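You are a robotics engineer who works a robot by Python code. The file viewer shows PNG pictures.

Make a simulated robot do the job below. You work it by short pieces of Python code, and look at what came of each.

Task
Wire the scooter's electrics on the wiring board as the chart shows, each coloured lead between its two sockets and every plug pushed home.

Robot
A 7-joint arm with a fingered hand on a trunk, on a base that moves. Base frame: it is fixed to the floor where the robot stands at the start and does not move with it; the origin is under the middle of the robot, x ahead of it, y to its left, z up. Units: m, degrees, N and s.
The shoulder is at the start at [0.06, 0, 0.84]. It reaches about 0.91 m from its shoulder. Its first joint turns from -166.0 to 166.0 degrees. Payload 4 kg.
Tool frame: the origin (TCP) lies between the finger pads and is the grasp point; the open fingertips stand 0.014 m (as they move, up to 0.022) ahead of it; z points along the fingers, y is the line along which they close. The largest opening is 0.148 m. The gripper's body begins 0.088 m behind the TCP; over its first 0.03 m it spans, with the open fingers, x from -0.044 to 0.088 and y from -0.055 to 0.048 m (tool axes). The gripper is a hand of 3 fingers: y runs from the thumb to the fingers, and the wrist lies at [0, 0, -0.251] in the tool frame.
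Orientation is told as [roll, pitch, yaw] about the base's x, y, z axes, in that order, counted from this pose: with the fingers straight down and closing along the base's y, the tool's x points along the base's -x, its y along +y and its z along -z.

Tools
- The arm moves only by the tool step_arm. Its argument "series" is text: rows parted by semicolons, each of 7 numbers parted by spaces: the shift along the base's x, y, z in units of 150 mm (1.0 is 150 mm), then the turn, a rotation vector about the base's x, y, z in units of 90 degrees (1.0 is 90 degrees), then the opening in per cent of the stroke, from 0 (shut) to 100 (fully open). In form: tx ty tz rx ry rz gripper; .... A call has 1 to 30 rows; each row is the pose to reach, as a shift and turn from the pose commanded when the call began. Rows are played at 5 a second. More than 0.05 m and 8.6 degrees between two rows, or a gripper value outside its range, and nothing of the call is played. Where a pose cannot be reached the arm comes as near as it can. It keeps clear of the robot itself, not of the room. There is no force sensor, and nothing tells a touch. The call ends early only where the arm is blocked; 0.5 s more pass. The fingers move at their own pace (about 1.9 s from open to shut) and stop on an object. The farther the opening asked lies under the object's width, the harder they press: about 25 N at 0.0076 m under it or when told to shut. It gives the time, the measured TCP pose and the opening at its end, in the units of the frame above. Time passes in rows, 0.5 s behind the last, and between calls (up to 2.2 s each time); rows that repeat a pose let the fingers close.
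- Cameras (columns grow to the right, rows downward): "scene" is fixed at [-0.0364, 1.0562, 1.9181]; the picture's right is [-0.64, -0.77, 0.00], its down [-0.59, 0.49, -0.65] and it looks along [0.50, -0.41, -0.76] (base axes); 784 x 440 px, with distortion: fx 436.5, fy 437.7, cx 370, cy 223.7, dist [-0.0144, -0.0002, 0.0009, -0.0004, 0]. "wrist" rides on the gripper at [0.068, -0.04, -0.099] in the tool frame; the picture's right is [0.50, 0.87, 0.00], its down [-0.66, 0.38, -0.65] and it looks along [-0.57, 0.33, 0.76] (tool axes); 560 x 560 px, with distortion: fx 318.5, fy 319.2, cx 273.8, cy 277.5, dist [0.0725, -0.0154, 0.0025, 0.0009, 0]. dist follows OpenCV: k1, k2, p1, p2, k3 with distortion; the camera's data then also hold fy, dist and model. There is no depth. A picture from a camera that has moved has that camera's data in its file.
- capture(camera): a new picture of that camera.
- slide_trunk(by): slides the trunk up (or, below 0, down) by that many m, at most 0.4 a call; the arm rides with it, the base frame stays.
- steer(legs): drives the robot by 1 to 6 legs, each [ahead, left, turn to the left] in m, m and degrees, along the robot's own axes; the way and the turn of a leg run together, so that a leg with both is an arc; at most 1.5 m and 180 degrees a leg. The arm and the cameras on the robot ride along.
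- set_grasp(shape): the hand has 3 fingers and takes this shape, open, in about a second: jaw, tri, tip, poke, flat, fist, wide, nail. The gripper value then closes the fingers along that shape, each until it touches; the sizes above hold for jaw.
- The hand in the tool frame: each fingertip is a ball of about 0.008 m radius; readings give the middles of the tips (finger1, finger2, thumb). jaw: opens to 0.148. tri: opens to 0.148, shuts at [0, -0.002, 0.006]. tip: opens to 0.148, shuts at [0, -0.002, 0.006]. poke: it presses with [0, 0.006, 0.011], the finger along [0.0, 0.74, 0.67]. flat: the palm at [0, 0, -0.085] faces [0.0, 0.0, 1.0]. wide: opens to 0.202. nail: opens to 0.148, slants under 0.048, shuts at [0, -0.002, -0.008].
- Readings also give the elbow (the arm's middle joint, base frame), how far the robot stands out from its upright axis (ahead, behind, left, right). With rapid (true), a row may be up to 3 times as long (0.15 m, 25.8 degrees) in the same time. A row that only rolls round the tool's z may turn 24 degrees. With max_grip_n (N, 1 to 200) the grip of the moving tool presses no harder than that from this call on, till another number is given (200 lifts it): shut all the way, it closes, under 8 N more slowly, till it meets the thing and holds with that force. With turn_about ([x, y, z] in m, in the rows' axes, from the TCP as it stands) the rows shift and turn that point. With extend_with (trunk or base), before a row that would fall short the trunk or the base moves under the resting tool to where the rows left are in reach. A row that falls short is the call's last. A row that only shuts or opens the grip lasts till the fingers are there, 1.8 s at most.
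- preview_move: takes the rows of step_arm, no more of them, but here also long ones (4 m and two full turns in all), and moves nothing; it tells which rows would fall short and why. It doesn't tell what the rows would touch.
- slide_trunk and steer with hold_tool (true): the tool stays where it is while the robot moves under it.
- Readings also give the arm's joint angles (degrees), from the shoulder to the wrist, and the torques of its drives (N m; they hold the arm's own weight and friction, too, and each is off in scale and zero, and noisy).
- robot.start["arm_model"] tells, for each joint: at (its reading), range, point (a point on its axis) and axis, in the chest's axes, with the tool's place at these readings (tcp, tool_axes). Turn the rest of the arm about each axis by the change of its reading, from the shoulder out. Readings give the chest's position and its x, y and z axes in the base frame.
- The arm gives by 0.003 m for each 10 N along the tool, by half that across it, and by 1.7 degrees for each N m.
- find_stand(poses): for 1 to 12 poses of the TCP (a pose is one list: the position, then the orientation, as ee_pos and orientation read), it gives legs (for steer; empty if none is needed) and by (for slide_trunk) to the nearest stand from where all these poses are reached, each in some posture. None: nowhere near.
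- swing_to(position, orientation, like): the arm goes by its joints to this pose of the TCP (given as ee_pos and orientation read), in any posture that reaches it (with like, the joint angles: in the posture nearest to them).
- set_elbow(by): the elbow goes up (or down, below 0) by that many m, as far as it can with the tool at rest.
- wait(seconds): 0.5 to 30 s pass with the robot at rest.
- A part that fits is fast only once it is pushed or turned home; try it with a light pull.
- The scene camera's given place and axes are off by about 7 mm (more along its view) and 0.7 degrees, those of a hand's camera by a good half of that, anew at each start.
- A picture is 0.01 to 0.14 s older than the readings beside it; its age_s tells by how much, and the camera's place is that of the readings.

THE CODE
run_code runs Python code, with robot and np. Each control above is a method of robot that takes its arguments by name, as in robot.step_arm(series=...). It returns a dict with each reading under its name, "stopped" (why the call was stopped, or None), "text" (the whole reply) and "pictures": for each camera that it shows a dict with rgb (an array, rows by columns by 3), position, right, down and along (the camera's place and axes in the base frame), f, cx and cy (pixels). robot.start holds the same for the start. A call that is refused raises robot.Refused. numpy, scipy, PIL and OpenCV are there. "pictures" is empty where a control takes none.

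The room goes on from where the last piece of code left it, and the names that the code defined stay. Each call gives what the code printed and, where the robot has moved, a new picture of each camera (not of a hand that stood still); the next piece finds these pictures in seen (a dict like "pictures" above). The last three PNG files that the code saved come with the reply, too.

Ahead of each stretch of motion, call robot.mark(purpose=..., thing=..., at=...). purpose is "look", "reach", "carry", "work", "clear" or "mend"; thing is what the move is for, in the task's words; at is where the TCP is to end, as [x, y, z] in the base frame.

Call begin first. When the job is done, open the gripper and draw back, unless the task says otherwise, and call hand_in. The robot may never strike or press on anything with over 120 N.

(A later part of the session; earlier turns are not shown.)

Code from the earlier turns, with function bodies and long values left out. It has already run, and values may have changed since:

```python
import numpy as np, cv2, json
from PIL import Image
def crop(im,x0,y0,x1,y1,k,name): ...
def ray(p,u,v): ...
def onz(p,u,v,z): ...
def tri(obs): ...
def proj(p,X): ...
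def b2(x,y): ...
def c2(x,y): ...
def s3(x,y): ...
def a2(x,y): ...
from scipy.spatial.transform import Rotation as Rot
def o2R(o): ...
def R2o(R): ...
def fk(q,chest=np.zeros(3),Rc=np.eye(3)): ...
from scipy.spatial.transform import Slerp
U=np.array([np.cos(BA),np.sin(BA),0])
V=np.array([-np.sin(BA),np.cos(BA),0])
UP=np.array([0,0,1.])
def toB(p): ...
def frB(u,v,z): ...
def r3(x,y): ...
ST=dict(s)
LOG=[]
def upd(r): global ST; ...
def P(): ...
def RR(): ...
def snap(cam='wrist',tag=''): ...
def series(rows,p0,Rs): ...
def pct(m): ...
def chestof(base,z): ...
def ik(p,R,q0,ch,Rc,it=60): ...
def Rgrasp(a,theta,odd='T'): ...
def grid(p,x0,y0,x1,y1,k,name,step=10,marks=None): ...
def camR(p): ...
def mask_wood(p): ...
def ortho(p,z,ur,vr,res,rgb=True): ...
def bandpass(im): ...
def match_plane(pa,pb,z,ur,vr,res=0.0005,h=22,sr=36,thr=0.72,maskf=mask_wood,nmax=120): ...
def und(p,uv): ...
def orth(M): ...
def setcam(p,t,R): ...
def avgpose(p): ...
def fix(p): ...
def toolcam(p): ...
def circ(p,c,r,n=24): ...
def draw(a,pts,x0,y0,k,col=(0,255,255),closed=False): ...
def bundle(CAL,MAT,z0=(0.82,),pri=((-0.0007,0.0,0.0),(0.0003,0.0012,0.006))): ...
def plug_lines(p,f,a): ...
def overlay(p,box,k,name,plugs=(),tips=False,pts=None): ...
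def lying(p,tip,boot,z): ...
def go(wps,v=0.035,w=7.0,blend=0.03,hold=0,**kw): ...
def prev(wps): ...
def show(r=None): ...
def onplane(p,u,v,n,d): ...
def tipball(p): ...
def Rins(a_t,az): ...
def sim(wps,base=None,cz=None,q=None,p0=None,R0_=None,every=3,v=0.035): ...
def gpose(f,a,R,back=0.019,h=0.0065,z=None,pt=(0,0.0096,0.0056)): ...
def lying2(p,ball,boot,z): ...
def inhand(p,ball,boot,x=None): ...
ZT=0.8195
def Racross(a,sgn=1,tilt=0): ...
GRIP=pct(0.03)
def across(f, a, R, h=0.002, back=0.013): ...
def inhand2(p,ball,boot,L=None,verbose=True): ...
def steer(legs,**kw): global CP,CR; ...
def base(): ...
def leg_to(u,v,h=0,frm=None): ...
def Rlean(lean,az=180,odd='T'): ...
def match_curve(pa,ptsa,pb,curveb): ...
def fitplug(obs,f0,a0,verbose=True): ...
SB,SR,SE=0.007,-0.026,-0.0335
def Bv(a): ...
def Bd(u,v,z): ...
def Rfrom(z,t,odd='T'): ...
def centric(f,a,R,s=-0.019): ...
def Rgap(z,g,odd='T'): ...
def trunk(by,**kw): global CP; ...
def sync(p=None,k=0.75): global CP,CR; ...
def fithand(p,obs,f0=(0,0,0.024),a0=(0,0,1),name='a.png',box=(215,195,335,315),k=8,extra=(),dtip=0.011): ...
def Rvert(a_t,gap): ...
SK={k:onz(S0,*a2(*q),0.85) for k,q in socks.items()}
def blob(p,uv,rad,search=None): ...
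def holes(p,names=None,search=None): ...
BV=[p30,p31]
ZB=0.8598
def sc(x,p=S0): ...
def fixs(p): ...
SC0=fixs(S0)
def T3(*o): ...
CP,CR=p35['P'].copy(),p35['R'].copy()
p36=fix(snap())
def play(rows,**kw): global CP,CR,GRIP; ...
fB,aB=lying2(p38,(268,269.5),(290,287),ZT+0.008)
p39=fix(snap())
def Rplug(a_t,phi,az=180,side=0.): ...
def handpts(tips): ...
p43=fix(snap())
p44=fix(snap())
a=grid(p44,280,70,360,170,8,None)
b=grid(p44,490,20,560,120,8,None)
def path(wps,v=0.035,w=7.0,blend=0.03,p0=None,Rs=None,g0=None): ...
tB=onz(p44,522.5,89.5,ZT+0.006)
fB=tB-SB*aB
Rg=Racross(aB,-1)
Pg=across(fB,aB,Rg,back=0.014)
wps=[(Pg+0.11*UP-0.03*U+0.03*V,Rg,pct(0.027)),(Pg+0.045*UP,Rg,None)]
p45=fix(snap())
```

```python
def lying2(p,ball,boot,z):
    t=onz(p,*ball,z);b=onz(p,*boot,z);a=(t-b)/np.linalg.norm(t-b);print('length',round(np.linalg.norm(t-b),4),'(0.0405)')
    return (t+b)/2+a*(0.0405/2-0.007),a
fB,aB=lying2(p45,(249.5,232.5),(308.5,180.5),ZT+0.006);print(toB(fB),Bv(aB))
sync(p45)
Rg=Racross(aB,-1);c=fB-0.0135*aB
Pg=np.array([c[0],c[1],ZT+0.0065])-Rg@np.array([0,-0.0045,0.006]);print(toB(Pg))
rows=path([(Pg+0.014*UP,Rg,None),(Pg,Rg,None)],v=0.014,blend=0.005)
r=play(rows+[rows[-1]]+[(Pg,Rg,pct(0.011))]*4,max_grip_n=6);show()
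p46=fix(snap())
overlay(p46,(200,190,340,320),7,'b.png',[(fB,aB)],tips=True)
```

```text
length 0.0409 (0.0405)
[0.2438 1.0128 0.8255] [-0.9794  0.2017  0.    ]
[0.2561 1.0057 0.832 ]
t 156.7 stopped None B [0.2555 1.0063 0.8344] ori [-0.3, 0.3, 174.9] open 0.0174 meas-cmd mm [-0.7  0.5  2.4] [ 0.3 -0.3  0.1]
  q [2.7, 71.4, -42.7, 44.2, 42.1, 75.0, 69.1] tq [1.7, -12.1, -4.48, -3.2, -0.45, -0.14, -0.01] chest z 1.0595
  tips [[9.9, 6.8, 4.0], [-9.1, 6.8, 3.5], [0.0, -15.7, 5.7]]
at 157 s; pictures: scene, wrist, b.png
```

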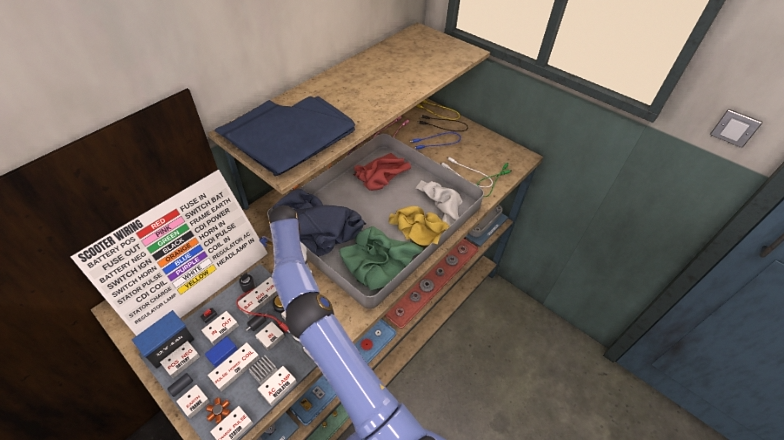

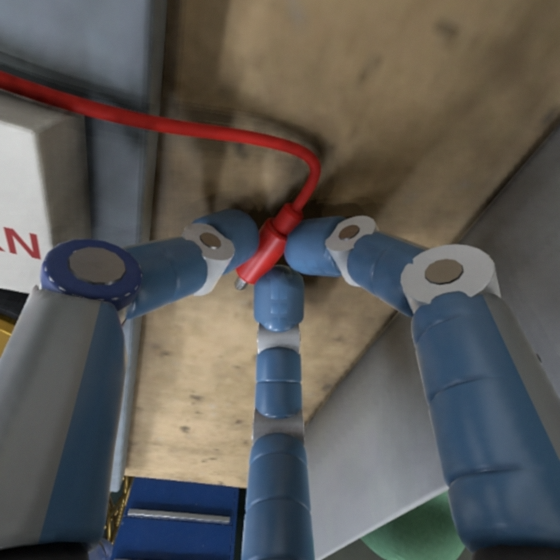

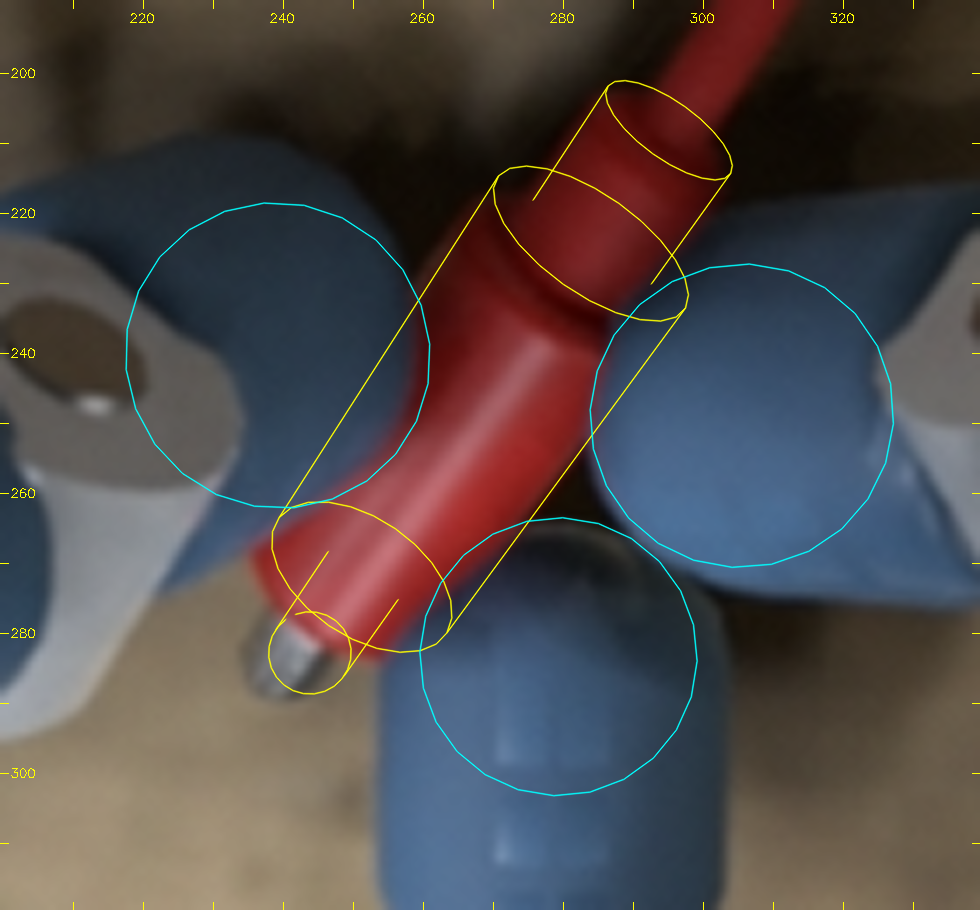

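```python
print([toB(onz(p39,*q,ZT)).round(4) for q in[(200,291),(380,338)]],[toB(onz(p45,*q,ZT)).round(4) for q in[(115,417),(200,438)]])
ue=toB(onz(p39,290,314,ZT))[0];print(ue)
robot.mark(purpose='mend',thing='red lead, bring its plug over the bench edge to grip it all round',at=frB(ue-0.032,1.0,0.835).tolist())
wps=[(CP+0.007*UP-0.01*U,None,None),(frB(ue-0.032,1.0,0.839),Racross(-U,-1),None)]
r=go(wps,v=0.025,blend=0.005);show()
p47=fix(snap())
overlay(p47,(200,190,340,320),7,'b.png',tips=True)
```

```text
[array([-0.0123,  1.0428,  0.8195]), array([-0.0098,  0.9068,  0.8195])] [array([-0.0125,  1.0112,  0.8195]), array([-0.0104,  0.9246,  0.8195])]
-0.01087839824568149
t 160.2 stopped None B [-0.0432  1.0001  0.8388] ori [0.3, 0.0, -173.5] open 0.013 meas-cmd mm [-0.3  0.1 -0.2] [-0.3 -0.   0.1]
  q [-8.7, 33.8, -48.1, 125.3, 41.6, 38.2, 20.6] tq [0.09, -8.09, -4.27, -4.33, 0.03, 0.15, 0.04] chest z 1.0596
  tips [[8.8, 5.3, 4.3], [-8.8, 4.9, 4.2], [0.1, -11.5, 3.4]]
at 160 s; pictures: scene, wrist, b.png
```

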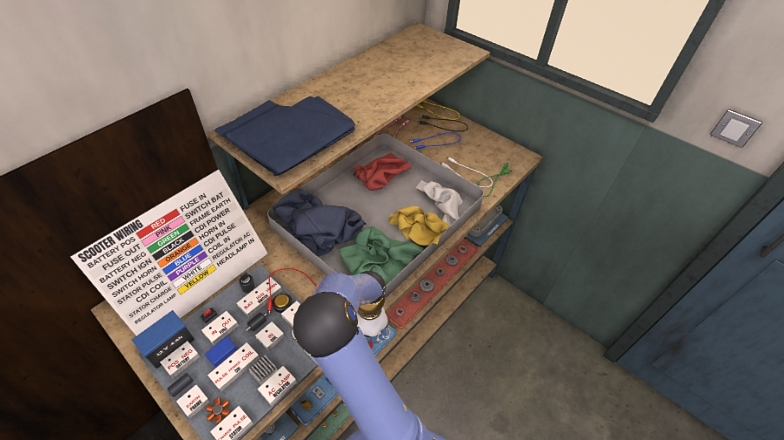

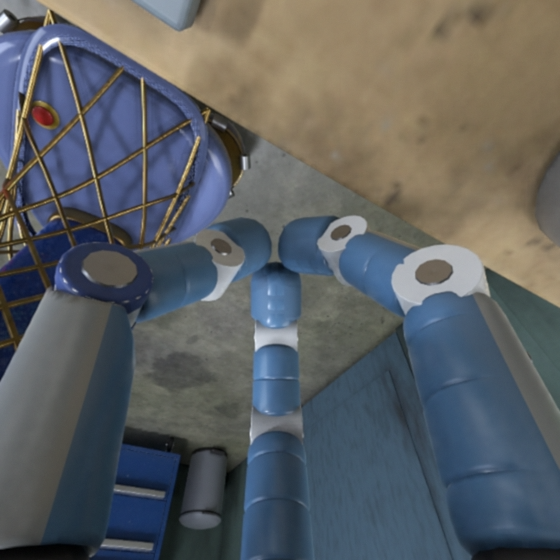

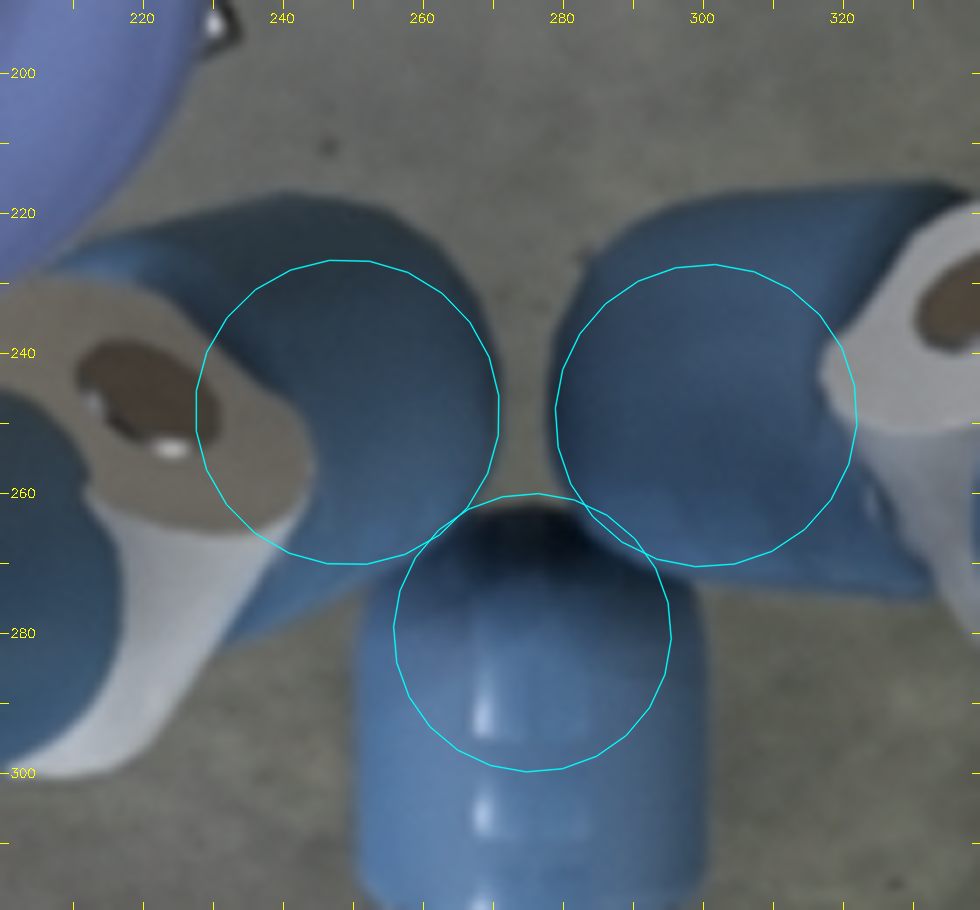

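```python
robot.mark(purpose='mend',thing='red lead, take the plug on the strip with the nail shape',at=frB(0.1,1.0,0.82).tolist())
sync(p47)
r=go([(frB(-0.03,1.0,0.90),None,None),(frB(0.13,1.01,0.99),None,None)],v=0.03)
upd(robot.set_grasp(shape='nail'));GRIP=100;show()
p48=fix(snap())
```

```text
t 163.9 stopped None B [0.131  1.0093 0.9896] ori [0.4, -0.1, -173.5] open 0.1367 meas-cmd mm [ 1.1 -0.6 -0.4] [-0.2  0.1  0.1]
  q [-11.8, 41.1, -53.1, 81.0, 32.9, 74.1, 46.4] tq [0.39, -10.8, -5.22, -5.99, 0.06, 0.02, -0.02] chest z 1.0595
  tips [[68.6, 39.0, 7.2], [-69.0, 38.8, 6.7], [-0.6, -80.4, 6.0]]
at 164 s; pictures: scene, wrist
```

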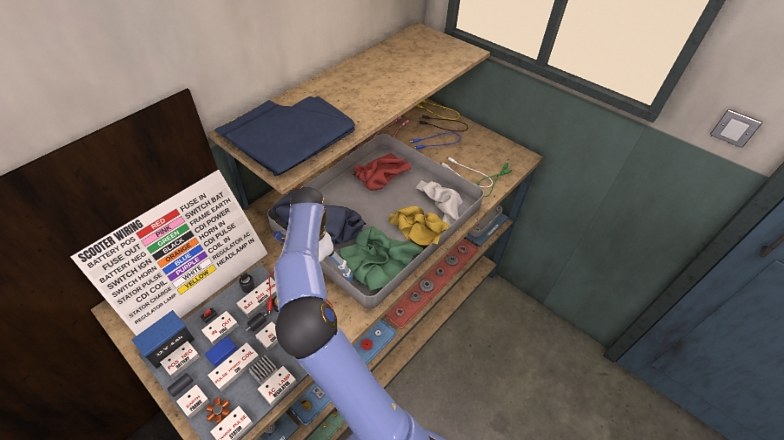

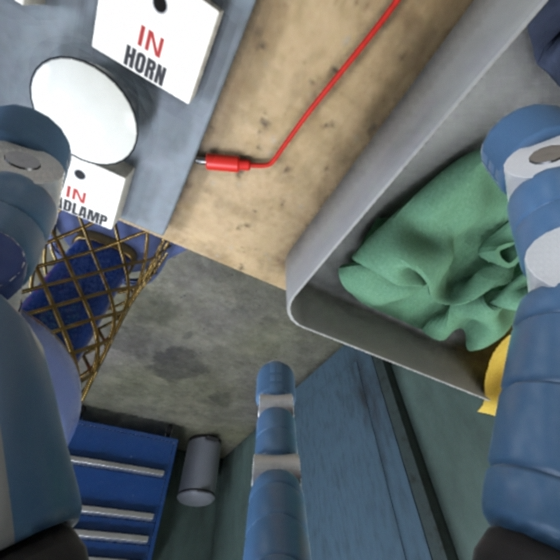

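```python
S1=fixs(snap('scene'))
a=grid(S1,240,260,300,330,12,None,step=5);b=grid(p48,170,110,310,210,8.4,None);Image.fromarray(np.hstack([a,b[:840]])).save('a.png')
fB,aB=lying2(p48,(199,162),(249,165.5),ZT+0.006);print(toB(fB),Bv(aB))
for q in [(268.5,310),(271,299)]: print([toB(onz(S1,*q,z)).round(3) for z in (0.84,0.86,0.88)])
```

```text
length 0.0401 (0.0405)
[0.0835 1.0434 0.8255] [-0.4428  0.8966  0.    ]
[array([0.215, 1.136, 0.84 ]), array([0.204, 1.141, 0.86 ]), array([0.192, 1.145, 0.88 ])]
[array([0.238, 1.11 , 0.84 ]), array([0.226, 1.115, 0.86 ]), array([0.214, 1.12 , 0.88 ])]
at 164 s; pictures: a.png
```

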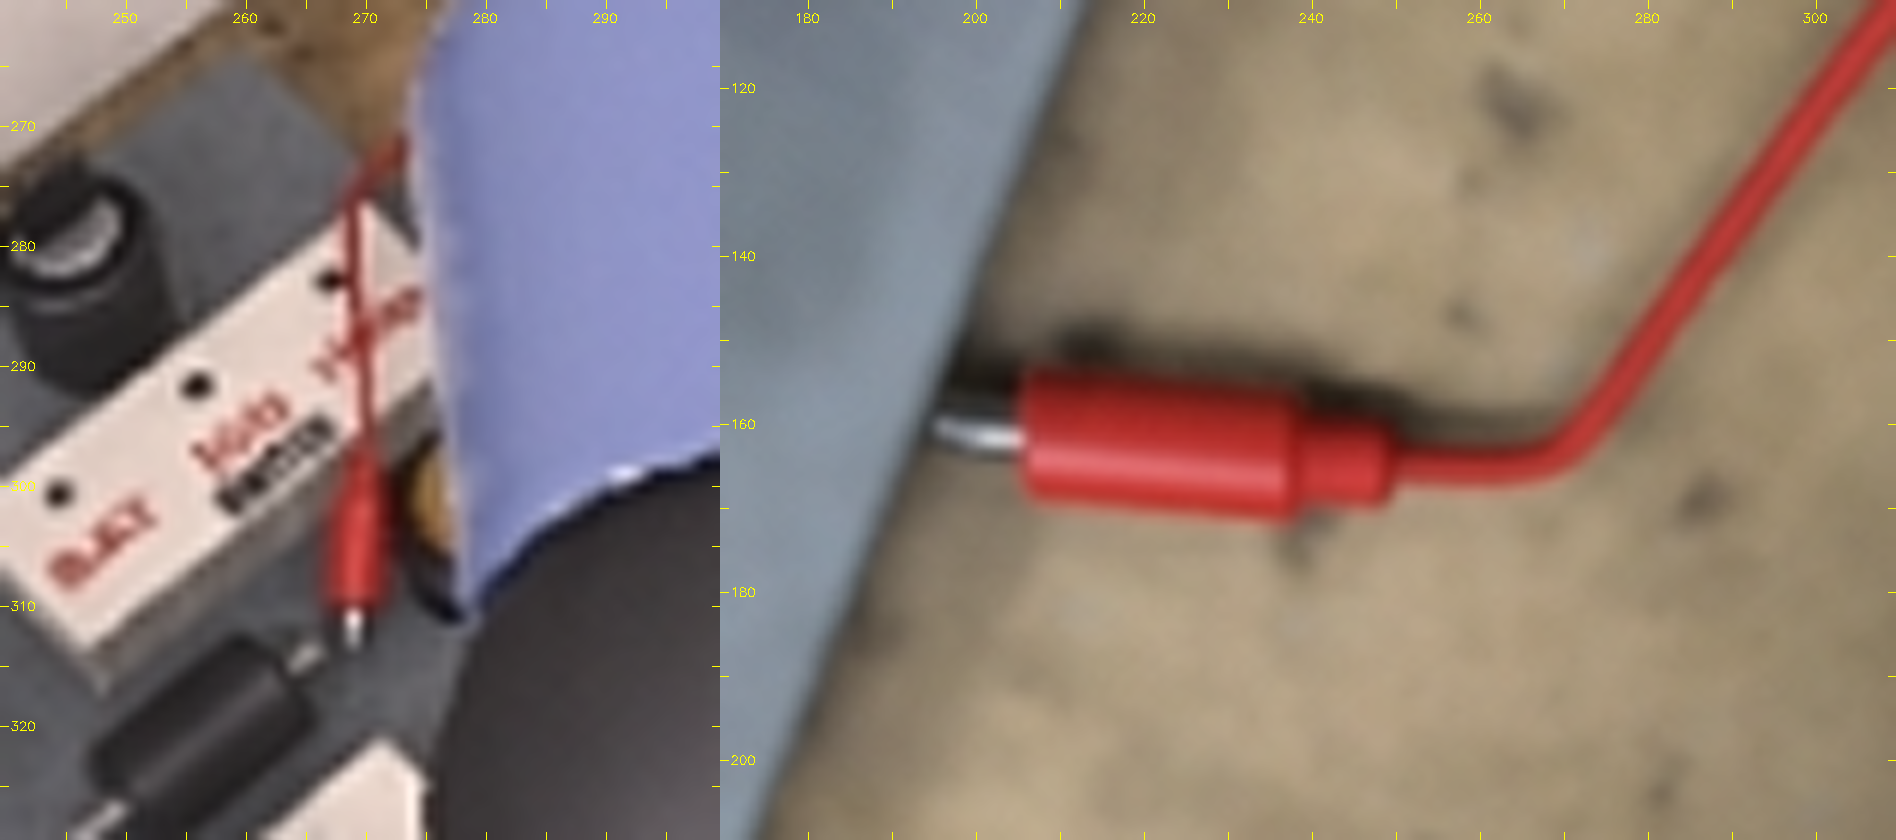

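```python
sync(p48)
Rg=Racross(aB,-1);c=fB-0.019*aB
Pg=np.array([c[0],c[1],ZT])-Rg@np.array([0,-0.004,0]);print(toB(Pg))
GRIP=pct(0.023)
wps=[(Pg+0.10*UP,Rg,None),(Pg+0.045*UP,Rg,None)]
sim(wps+[(Pg,None,None)],every=4)
r=go(wps,v=0.018,w=6,max_grip_n=5);show()
p49=fix(snap())
overlay(p49,(170,110,380,310),5,'a.png',[(fB,aB)],tips=True)
```

```text
[0.0883 1.0246 0.8195]
0 [0.129 1.01  0.988] [-12.  42. -53.  81.  33.  74.  48.] e 0.0 elb [-0.12  1.22  1.3 ] wr [0.13  1.011 1.238]
4 [0.112 1.016 0.959] [-17.  43. -59.  88.  38.  70.  69.] e 0.0 elb [-0.11  1.24  1.29] wr [0.113 1.017 1.21 ]
8 [0.094 1.023 0.928] [-21.  46. -63.  96.  44.  67.  92.] e 0.0 elb [-0.11  1.26  1.28] wr [0.094 1.023 1.179]
12 [0.088 1.025 0.83 ] [-18.  54. -57. 101.  54.  57.  93.] e 0.0 elb [-0.08  1.26  1.24] wr [0.088 1.025 1.081]
13 [0.088 1.025 0.82 ] [-18.  55. -56. 101.  55.  56.  92.] e 0.0 elb [-0.07  1.26  1.23] wr [0.088 1.025 1.07 ]
t 167.8 stopped None B [0.0881 1.0262 0.8646] ori [-0.2, 0.0, 122.9] open 0.0226 meas-cmd mm [-0.3  1.5  0.1] [ 0.1 -0.2  0.2]
  q [-20.6, 51.3, -60.4, 101.2, 51.9, 60.0, 93.7] tq [0.81, -10.05, -6.82, -4.02, 0.08, -0.08, -0.02] chest z 1.0604
  tips [[17.2, 9.5, -7.2], [-16.0, 8.7, -8.5], [-0.2, -19.3, -7.8]]
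at 168 s; pictures: scene, wrist, a.png
```

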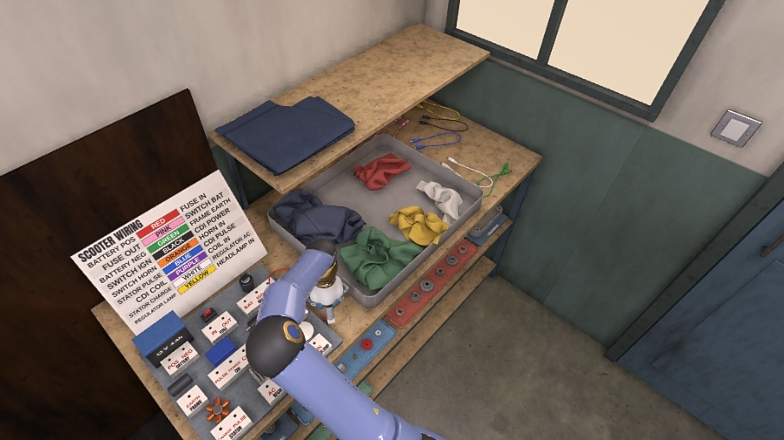

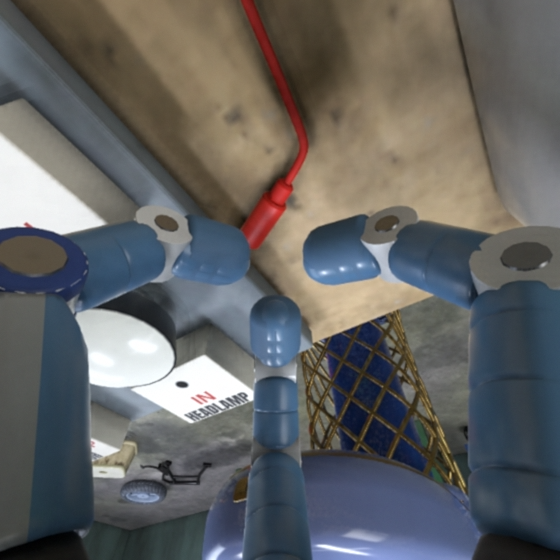

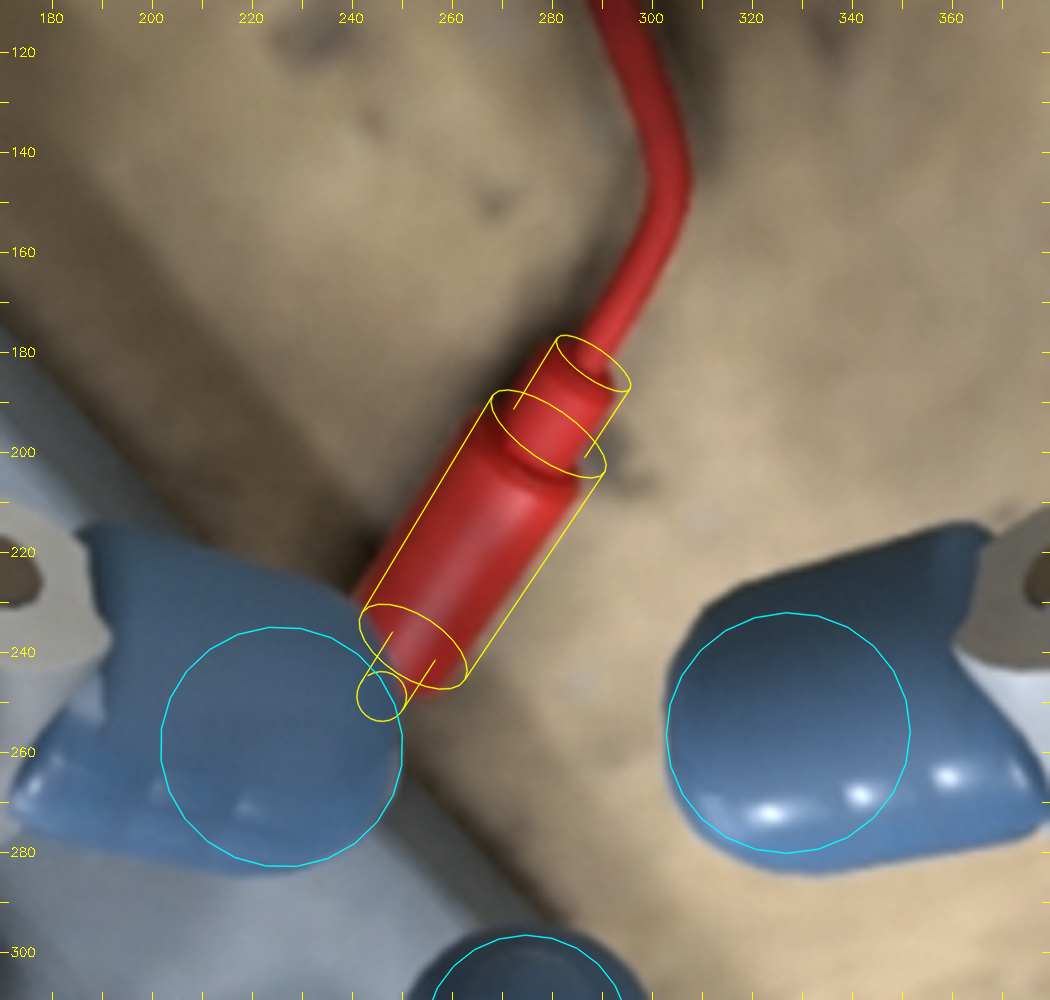

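```python
b=onz(p49,285,184,ZT+0.006);f=onz(p49,249,241,ZT+0.006);aB=(f-b)/np.linalg.norm(f-b);print(np.linalg.norm(f-b));fB=f
sync(p49)
Rg=Racross(aB,-1);c=fB-0.0185*aB
Pg=np.array([c[0],c[1],ZT+0.0003])-Rg@np.array([0,-0.004,0]);print(toB(Pg))
r=go([(Pg+0.014*UP,Rg,None),(Pg,Rg,None)],v=0.012,blend=0.005);show()
p50=fix(snap())
r=play([(CP,CR,0)]*5);show()
p51=fix(snap())
Image.fromarray(np.hstack([overlay(p,(190,190,360,340),5,None,[(fB,aB)],tips=True) for p in (p50,p51)])).save('a.png')
```

```text
0.03411464854394712
[0.0878 1.0272 0.8198]
t 169.5 stopped None B [0.0859 1.0252 0.8213] ori [-0.2, -0.2, 123.1] open 0.0225 meas-cmd mm [-1.7 -2.2  1.5] [ 0.3 -0.1  0.4]
  q [-18.1, 54.9, -55.9, 101.8, 55.5, 55.7, 91.3] tq [-1.19, -10.36, -3.08, -3.2, 0.47, 1.33, 0.09] chest z 1.0604
  tips [[17.2, 9.5, -7.2], [-12.8, 11.0, -9.3], [-0.2, -19.3, -7.8]]
t 171.1 stopped None B [0.0871 1.0262 0.8202] ori [-0.4, 0.1, 122.9] open 0.0119 meas-cmd mm [-0.6 -1.1  0.4] [ 0.1 -0.4  0.2]
  q [-18.3, 54.9, -55.9, 102.1, 55.8, 55.3, 91.3] tq [-0.41, -10.91, -5.72, -3.63, 0.32, 0.37, 0.04] chest z 1.0604
  tips [[10.3, 5.9, -8.3], [-8.8, 8.0, -8.8], [-0.4, -16.8, -7.4]]
at 171 s; pictures: scene, wrist, a.png
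```

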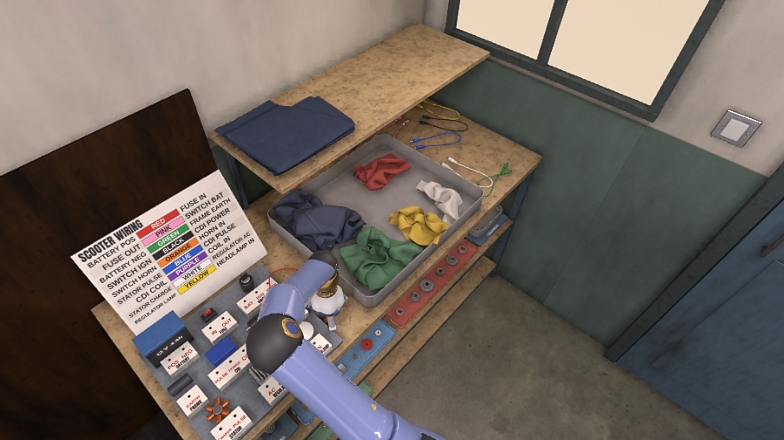

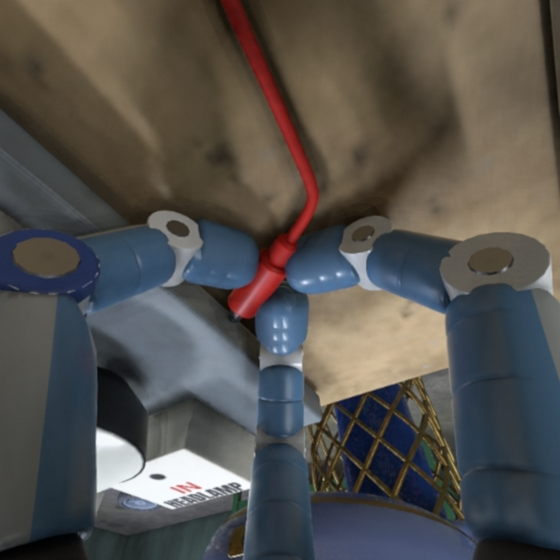

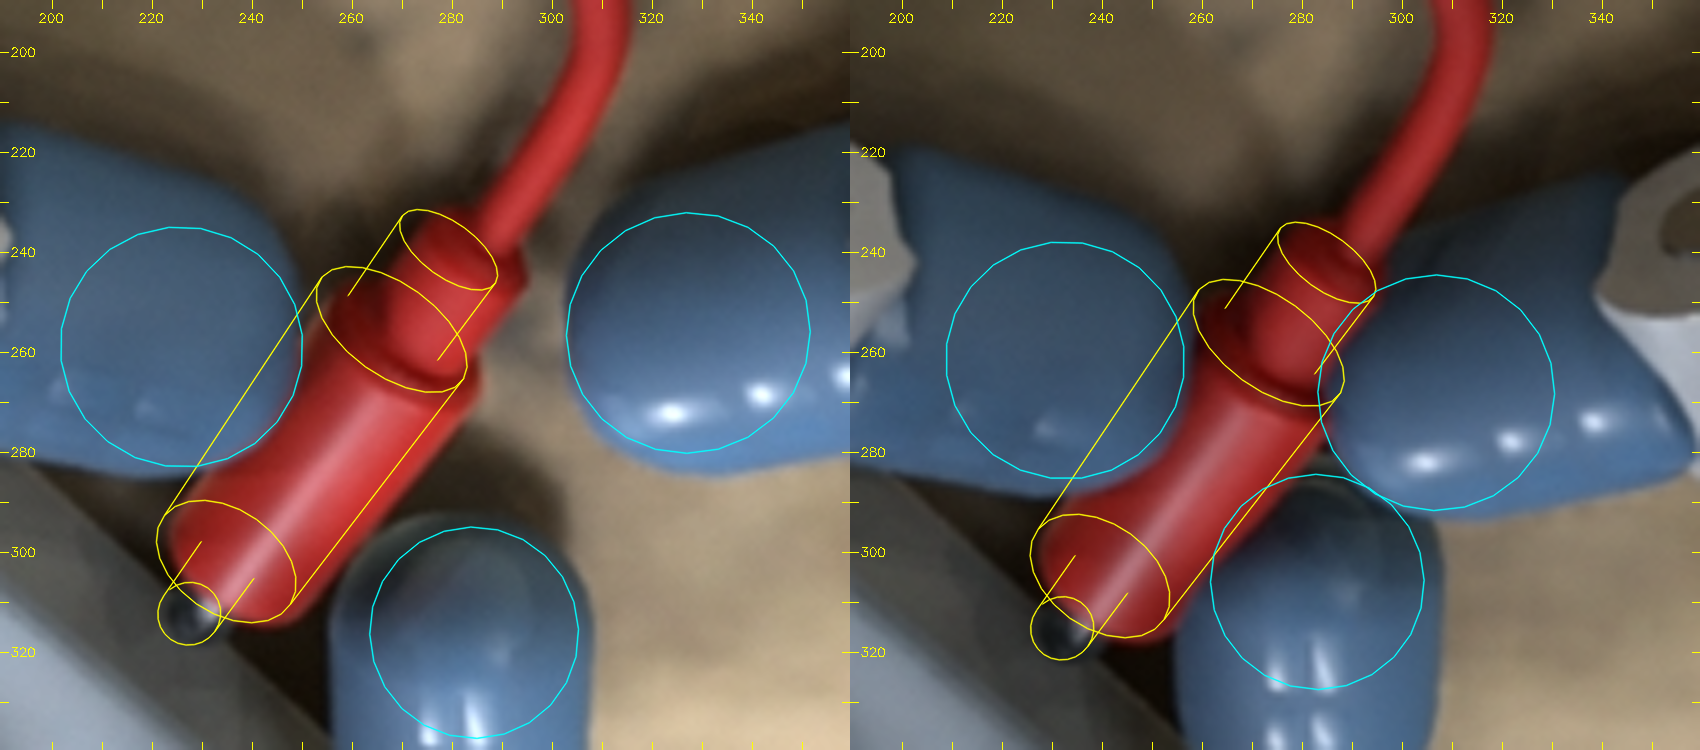

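```python
import time, inspect
show()
from PIL import Image
pw=snap('wrist'); ps=snap('scene')
Image.fromarray(pw['rgb']).resize((1120,1120),Image.LANCZOS).save('w.png')
Image.fromarray(ps['rgb']).resize((1568,880),Image.LANCZOS).save('s.png')
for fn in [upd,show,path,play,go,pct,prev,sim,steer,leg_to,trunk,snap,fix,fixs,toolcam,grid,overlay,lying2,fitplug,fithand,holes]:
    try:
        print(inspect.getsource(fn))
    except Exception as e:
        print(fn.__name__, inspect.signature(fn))
```

```text
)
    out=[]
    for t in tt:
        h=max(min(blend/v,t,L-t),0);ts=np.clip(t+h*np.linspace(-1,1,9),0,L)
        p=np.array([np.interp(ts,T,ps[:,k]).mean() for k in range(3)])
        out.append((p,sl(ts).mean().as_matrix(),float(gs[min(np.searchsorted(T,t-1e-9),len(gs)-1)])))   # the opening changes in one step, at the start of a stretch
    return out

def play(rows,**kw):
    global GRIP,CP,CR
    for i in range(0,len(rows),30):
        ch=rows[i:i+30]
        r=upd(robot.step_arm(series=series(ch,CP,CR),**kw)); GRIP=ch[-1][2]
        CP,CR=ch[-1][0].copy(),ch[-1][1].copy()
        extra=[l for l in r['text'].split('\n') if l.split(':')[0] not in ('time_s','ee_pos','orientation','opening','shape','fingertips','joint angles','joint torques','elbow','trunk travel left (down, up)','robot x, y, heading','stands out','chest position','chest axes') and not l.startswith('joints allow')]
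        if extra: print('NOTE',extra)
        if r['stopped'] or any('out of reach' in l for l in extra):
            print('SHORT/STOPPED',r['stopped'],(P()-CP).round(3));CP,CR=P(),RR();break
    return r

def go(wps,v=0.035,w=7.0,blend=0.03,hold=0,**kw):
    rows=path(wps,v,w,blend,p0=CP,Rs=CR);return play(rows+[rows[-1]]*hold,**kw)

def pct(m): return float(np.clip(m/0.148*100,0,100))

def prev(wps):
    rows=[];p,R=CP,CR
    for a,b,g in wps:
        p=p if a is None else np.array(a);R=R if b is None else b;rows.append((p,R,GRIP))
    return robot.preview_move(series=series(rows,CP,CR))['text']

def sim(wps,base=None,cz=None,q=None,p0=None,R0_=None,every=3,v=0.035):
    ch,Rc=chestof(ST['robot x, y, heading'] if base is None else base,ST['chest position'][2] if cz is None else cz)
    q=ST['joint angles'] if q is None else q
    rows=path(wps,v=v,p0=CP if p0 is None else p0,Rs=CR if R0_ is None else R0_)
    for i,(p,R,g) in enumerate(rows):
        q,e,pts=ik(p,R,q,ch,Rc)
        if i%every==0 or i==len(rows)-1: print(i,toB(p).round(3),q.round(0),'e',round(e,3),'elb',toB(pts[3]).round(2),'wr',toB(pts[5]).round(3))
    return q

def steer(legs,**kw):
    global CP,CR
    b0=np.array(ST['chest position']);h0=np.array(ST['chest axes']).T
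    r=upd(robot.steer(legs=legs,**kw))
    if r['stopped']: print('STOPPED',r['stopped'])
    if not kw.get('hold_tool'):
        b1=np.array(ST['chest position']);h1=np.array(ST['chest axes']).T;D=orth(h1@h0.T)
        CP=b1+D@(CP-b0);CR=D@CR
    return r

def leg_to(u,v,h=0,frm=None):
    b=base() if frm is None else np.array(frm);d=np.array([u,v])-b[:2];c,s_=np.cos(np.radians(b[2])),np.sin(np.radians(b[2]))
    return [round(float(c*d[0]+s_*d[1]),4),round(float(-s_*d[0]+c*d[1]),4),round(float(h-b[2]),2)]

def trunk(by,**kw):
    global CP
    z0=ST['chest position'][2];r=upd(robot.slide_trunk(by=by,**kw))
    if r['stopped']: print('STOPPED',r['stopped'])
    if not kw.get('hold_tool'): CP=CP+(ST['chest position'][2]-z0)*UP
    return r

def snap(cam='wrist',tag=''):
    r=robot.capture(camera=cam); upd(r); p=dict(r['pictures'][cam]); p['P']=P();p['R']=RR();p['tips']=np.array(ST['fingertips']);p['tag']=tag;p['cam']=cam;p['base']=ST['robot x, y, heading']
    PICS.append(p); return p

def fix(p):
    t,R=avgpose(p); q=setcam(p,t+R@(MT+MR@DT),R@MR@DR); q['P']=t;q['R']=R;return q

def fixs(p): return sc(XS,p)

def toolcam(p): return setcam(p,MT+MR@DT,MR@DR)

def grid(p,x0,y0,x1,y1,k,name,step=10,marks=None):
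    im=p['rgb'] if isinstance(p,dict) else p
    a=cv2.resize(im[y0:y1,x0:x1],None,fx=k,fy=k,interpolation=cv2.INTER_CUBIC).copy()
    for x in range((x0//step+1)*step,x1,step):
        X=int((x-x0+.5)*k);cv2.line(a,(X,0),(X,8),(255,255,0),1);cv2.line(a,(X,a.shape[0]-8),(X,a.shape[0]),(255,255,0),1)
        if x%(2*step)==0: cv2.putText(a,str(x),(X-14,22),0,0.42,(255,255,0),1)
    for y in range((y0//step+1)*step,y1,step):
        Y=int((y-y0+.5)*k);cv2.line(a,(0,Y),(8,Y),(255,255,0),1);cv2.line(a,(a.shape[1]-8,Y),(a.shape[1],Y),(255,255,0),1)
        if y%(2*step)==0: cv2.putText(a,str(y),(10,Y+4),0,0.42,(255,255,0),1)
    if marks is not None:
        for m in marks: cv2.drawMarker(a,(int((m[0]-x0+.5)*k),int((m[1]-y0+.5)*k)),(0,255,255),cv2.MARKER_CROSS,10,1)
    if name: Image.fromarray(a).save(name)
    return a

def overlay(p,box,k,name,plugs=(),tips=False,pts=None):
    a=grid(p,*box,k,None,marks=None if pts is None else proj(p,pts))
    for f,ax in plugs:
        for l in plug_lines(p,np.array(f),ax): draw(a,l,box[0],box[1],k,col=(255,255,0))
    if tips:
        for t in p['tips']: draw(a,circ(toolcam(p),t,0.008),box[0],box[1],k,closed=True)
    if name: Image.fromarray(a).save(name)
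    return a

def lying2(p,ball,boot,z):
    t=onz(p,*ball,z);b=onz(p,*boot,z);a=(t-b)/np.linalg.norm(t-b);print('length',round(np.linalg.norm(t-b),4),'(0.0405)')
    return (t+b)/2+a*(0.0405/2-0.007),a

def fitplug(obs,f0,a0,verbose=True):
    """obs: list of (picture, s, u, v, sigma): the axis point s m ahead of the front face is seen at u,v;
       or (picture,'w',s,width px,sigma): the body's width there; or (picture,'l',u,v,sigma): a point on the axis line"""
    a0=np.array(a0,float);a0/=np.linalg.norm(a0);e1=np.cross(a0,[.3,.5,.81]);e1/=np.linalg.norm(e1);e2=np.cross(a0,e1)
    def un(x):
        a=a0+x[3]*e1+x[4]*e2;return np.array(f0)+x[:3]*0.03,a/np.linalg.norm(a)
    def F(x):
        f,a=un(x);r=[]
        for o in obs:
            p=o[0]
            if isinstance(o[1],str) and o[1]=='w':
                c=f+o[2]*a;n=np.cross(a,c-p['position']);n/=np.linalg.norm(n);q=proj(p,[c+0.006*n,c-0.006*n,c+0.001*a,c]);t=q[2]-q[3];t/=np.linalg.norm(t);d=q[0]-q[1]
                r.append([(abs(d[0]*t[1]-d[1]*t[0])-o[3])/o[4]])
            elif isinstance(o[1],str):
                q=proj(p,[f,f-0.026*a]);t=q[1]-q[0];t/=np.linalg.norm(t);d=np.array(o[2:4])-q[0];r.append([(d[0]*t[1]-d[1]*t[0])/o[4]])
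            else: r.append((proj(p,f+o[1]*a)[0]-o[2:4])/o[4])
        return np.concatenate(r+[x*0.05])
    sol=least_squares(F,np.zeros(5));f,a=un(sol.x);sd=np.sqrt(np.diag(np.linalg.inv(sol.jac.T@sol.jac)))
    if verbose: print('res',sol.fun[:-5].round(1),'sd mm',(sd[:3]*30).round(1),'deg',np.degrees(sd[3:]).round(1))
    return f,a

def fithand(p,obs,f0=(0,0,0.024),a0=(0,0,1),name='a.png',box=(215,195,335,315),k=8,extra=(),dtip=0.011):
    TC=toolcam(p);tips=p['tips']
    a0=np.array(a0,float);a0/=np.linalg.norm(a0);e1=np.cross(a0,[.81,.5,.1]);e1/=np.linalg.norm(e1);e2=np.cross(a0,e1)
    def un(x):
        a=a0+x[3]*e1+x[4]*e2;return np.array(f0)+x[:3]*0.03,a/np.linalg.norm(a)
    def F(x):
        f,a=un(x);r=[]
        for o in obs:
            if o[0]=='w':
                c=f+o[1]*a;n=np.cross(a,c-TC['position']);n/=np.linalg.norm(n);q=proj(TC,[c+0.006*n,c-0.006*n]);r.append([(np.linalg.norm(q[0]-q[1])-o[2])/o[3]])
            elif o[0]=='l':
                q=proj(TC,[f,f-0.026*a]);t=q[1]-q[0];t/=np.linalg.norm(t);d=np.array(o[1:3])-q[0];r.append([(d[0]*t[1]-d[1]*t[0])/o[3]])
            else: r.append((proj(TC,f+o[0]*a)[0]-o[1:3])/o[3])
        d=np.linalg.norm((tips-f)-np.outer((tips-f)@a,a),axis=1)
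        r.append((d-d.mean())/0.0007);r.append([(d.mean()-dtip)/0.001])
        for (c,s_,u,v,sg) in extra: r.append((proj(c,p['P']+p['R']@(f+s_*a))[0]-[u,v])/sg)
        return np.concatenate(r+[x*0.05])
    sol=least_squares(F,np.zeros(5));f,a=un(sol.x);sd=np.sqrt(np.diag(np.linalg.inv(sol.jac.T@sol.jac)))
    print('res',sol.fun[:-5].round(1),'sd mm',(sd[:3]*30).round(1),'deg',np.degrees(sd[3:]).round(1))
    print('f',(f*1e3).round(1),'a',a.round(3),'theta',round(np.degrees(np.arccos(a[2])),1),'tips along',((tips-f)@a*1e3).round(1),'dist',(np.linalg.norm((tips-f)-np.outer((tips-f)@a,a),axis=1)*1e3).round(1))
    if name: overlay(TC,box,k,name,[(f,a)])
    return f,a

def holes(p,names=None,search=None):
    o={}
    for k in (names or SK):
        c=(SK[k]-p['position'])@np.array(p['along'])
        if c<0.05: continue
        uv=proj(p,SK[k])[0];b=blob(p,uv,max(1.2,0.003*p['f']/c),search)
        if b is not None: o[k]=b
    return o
at 171 s; pictures: w.png, s.png
```

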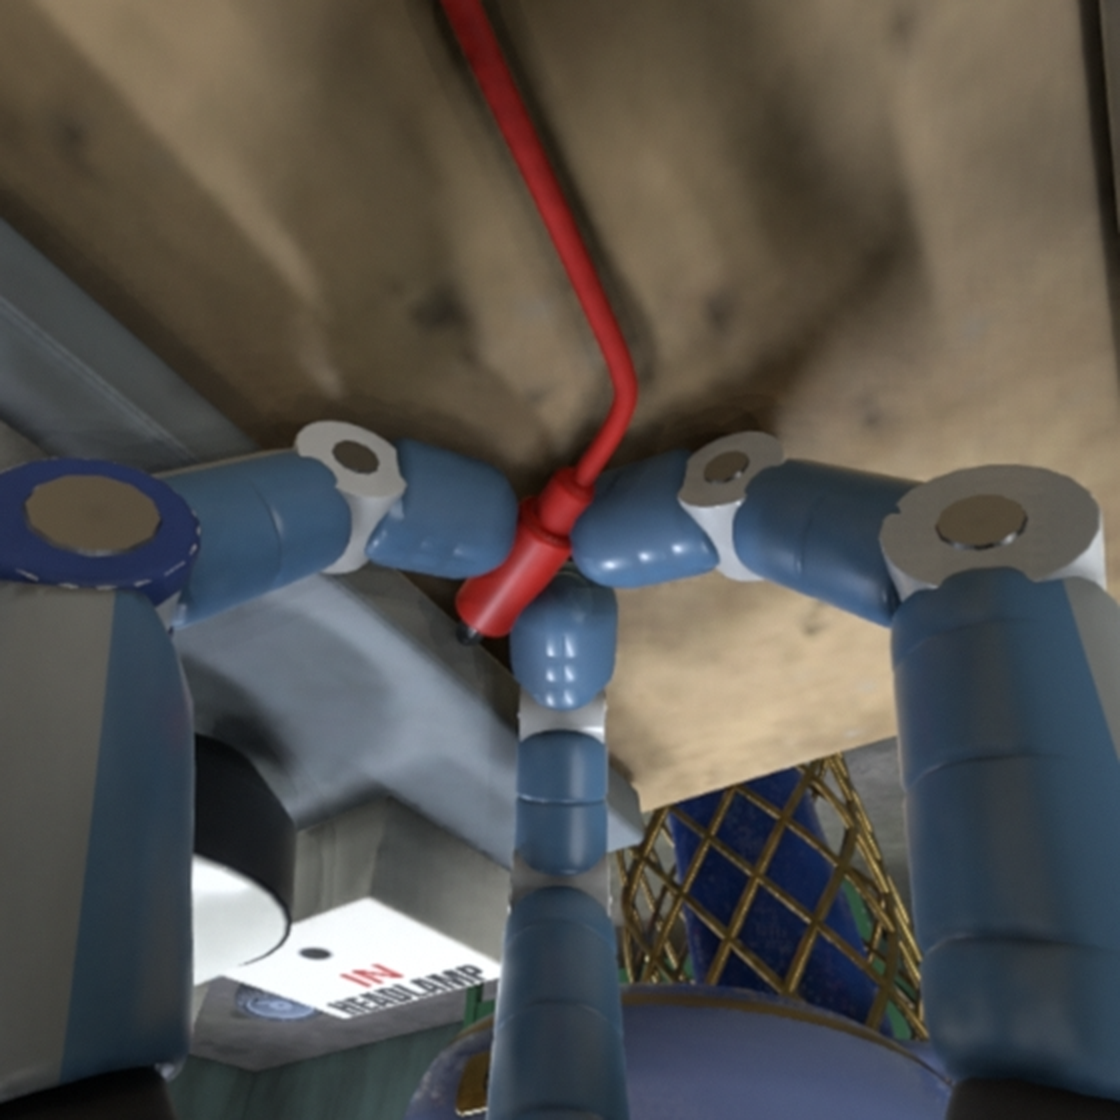

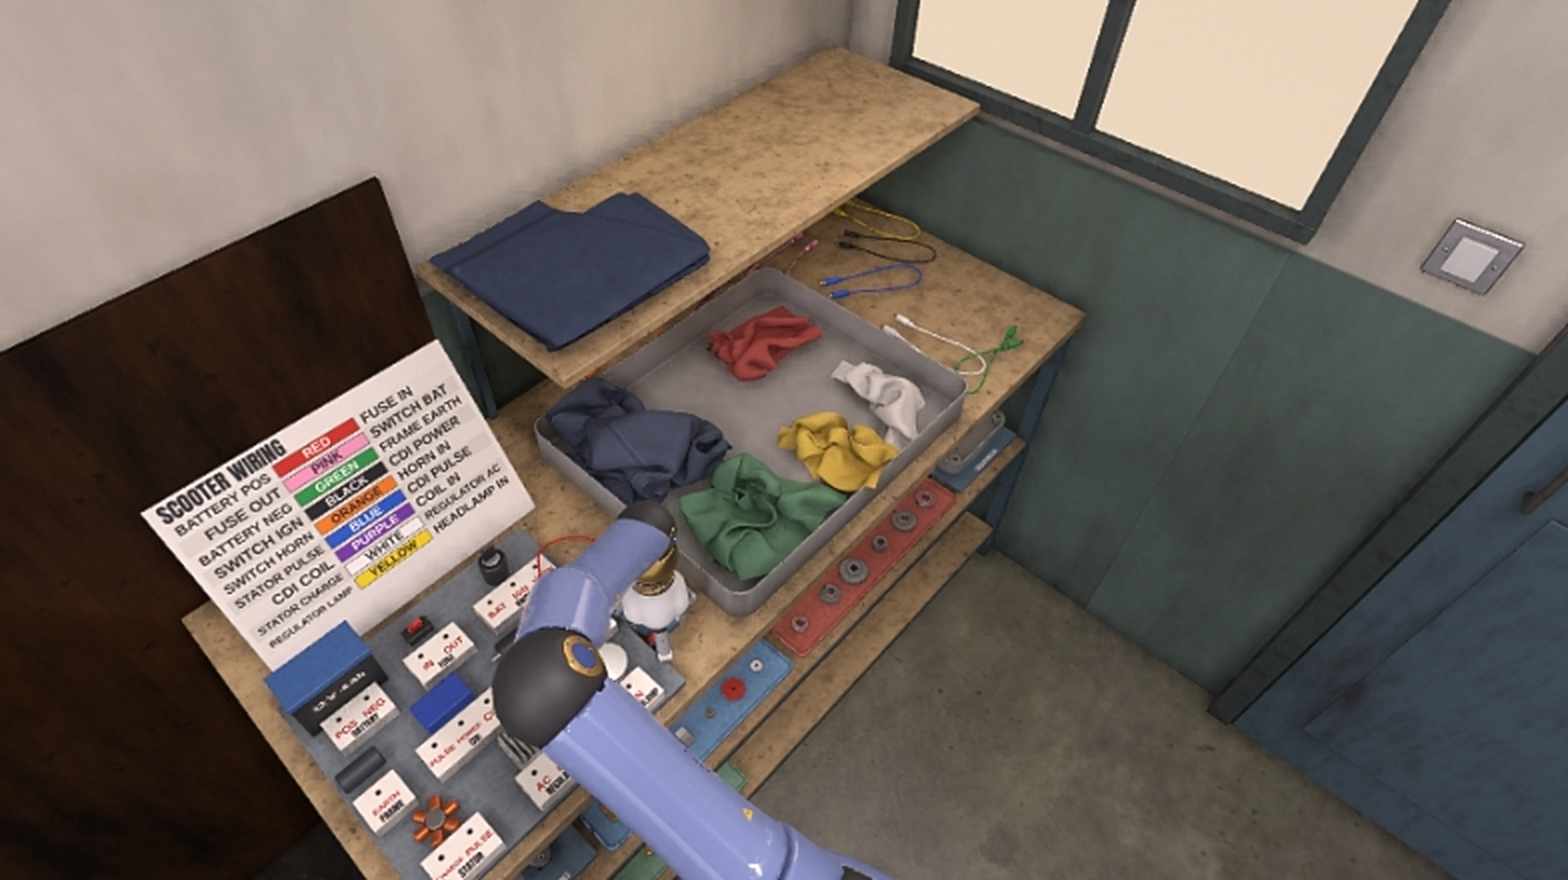

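```python
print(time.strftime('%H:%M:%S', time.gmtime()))
show()
print(ST['text'] if 'text' in ST else ST.keys())
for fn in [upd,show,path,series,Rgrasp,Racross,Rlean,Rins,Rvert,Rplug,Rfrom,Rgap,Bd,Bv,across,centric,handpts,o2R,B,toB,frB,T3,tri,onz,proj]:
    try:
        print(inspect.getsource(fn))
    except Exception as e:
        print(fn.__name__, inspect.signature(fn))
```

```text
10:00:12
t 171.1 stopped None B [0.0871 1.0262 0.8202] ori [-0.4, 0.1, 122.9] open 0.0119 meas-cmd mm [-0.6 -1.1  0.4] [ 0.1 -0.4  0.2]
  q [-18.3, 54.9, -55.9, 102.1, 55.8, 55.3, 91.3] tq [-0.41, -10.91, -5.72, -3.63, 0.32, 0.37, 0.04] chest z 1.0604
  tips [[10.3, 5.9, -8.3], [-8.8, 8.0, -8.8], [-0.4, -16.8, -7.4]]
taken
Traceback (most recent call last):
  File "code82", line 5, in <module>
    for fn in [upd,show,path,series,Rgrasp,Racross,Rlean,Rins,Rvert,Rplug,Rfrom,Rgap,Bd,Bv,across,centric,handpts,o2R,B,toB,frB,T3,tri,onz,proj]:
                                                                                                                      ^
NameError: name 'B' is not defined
at 171 s; pictures: none, as the robot has not moved
```

```python
print(robot.start['text'][:3000])
print(len(LOG)); 
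print([k for k in ST.keys()])
print(fB,toB(fB),aB, Bv(aB))
```

```text
time_s: 0.0
ee_pos: [0.2695, -0.1794, 1.0174]
orientation: [0.0, 0.0, 0.0]
opening: 0.1479
shape: jaw
fingertips: [[0.0713, 0.0414, 0.0059], [-0.0709, 0.041, 0.0072], [0.0, -0.082, 0.0056]]
joint angles: [-3.9, -15.6, -32.5, 92.3, -8.4, 100.8, -119.2]
joint torques: [0.23, -1.8, 1.65, -6.56, 0.03, 0.01, -0.01]
elbow: [0.0011, -0.0231, 1.1704]
trunk travel left (down, up): [-0.275, 0.315]
robot x, y, heading: [-0.0012, -0.0031, -0.1]
stands out: [0.352, 0.285, 0.32, 0.271]
chest position: [0.0009, 0.0004, 0.8397]
chest axes: [[1.0, 0.0, 0.0], [0.0, 1.0, 0.0], [0.0, 0.0, 1.0]]
136
['stopped', 'text', 'time_s', 'ee_pos', 'orientation', 'opening', 'shape', 'fingertips', 'joint angles', 'joint torques', 'elbow', 'trunk travel left (down, up)', 'robot x, y, heading', 'stands out', 'chest position', 'chest axes', 'pictures', 'arm_model', 'taken', "joints allow a turn about the tool's z of", 'out of reach, approached as far as the arm can']
[0.4811 0.7883 0.8255] [0.0832 1.0456 0.8255] [-0.5404  0.8414  0.    ] [-0.4432  0.8964  0.    ]
at 171 s; pictures: none, as the robot has not moved
```

```python
p52=pw
overlay(toolcam(p52),(210,200,340,340),8,'a.png',tips=True)
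```

```text
at 171 s; pictures: a.png
```

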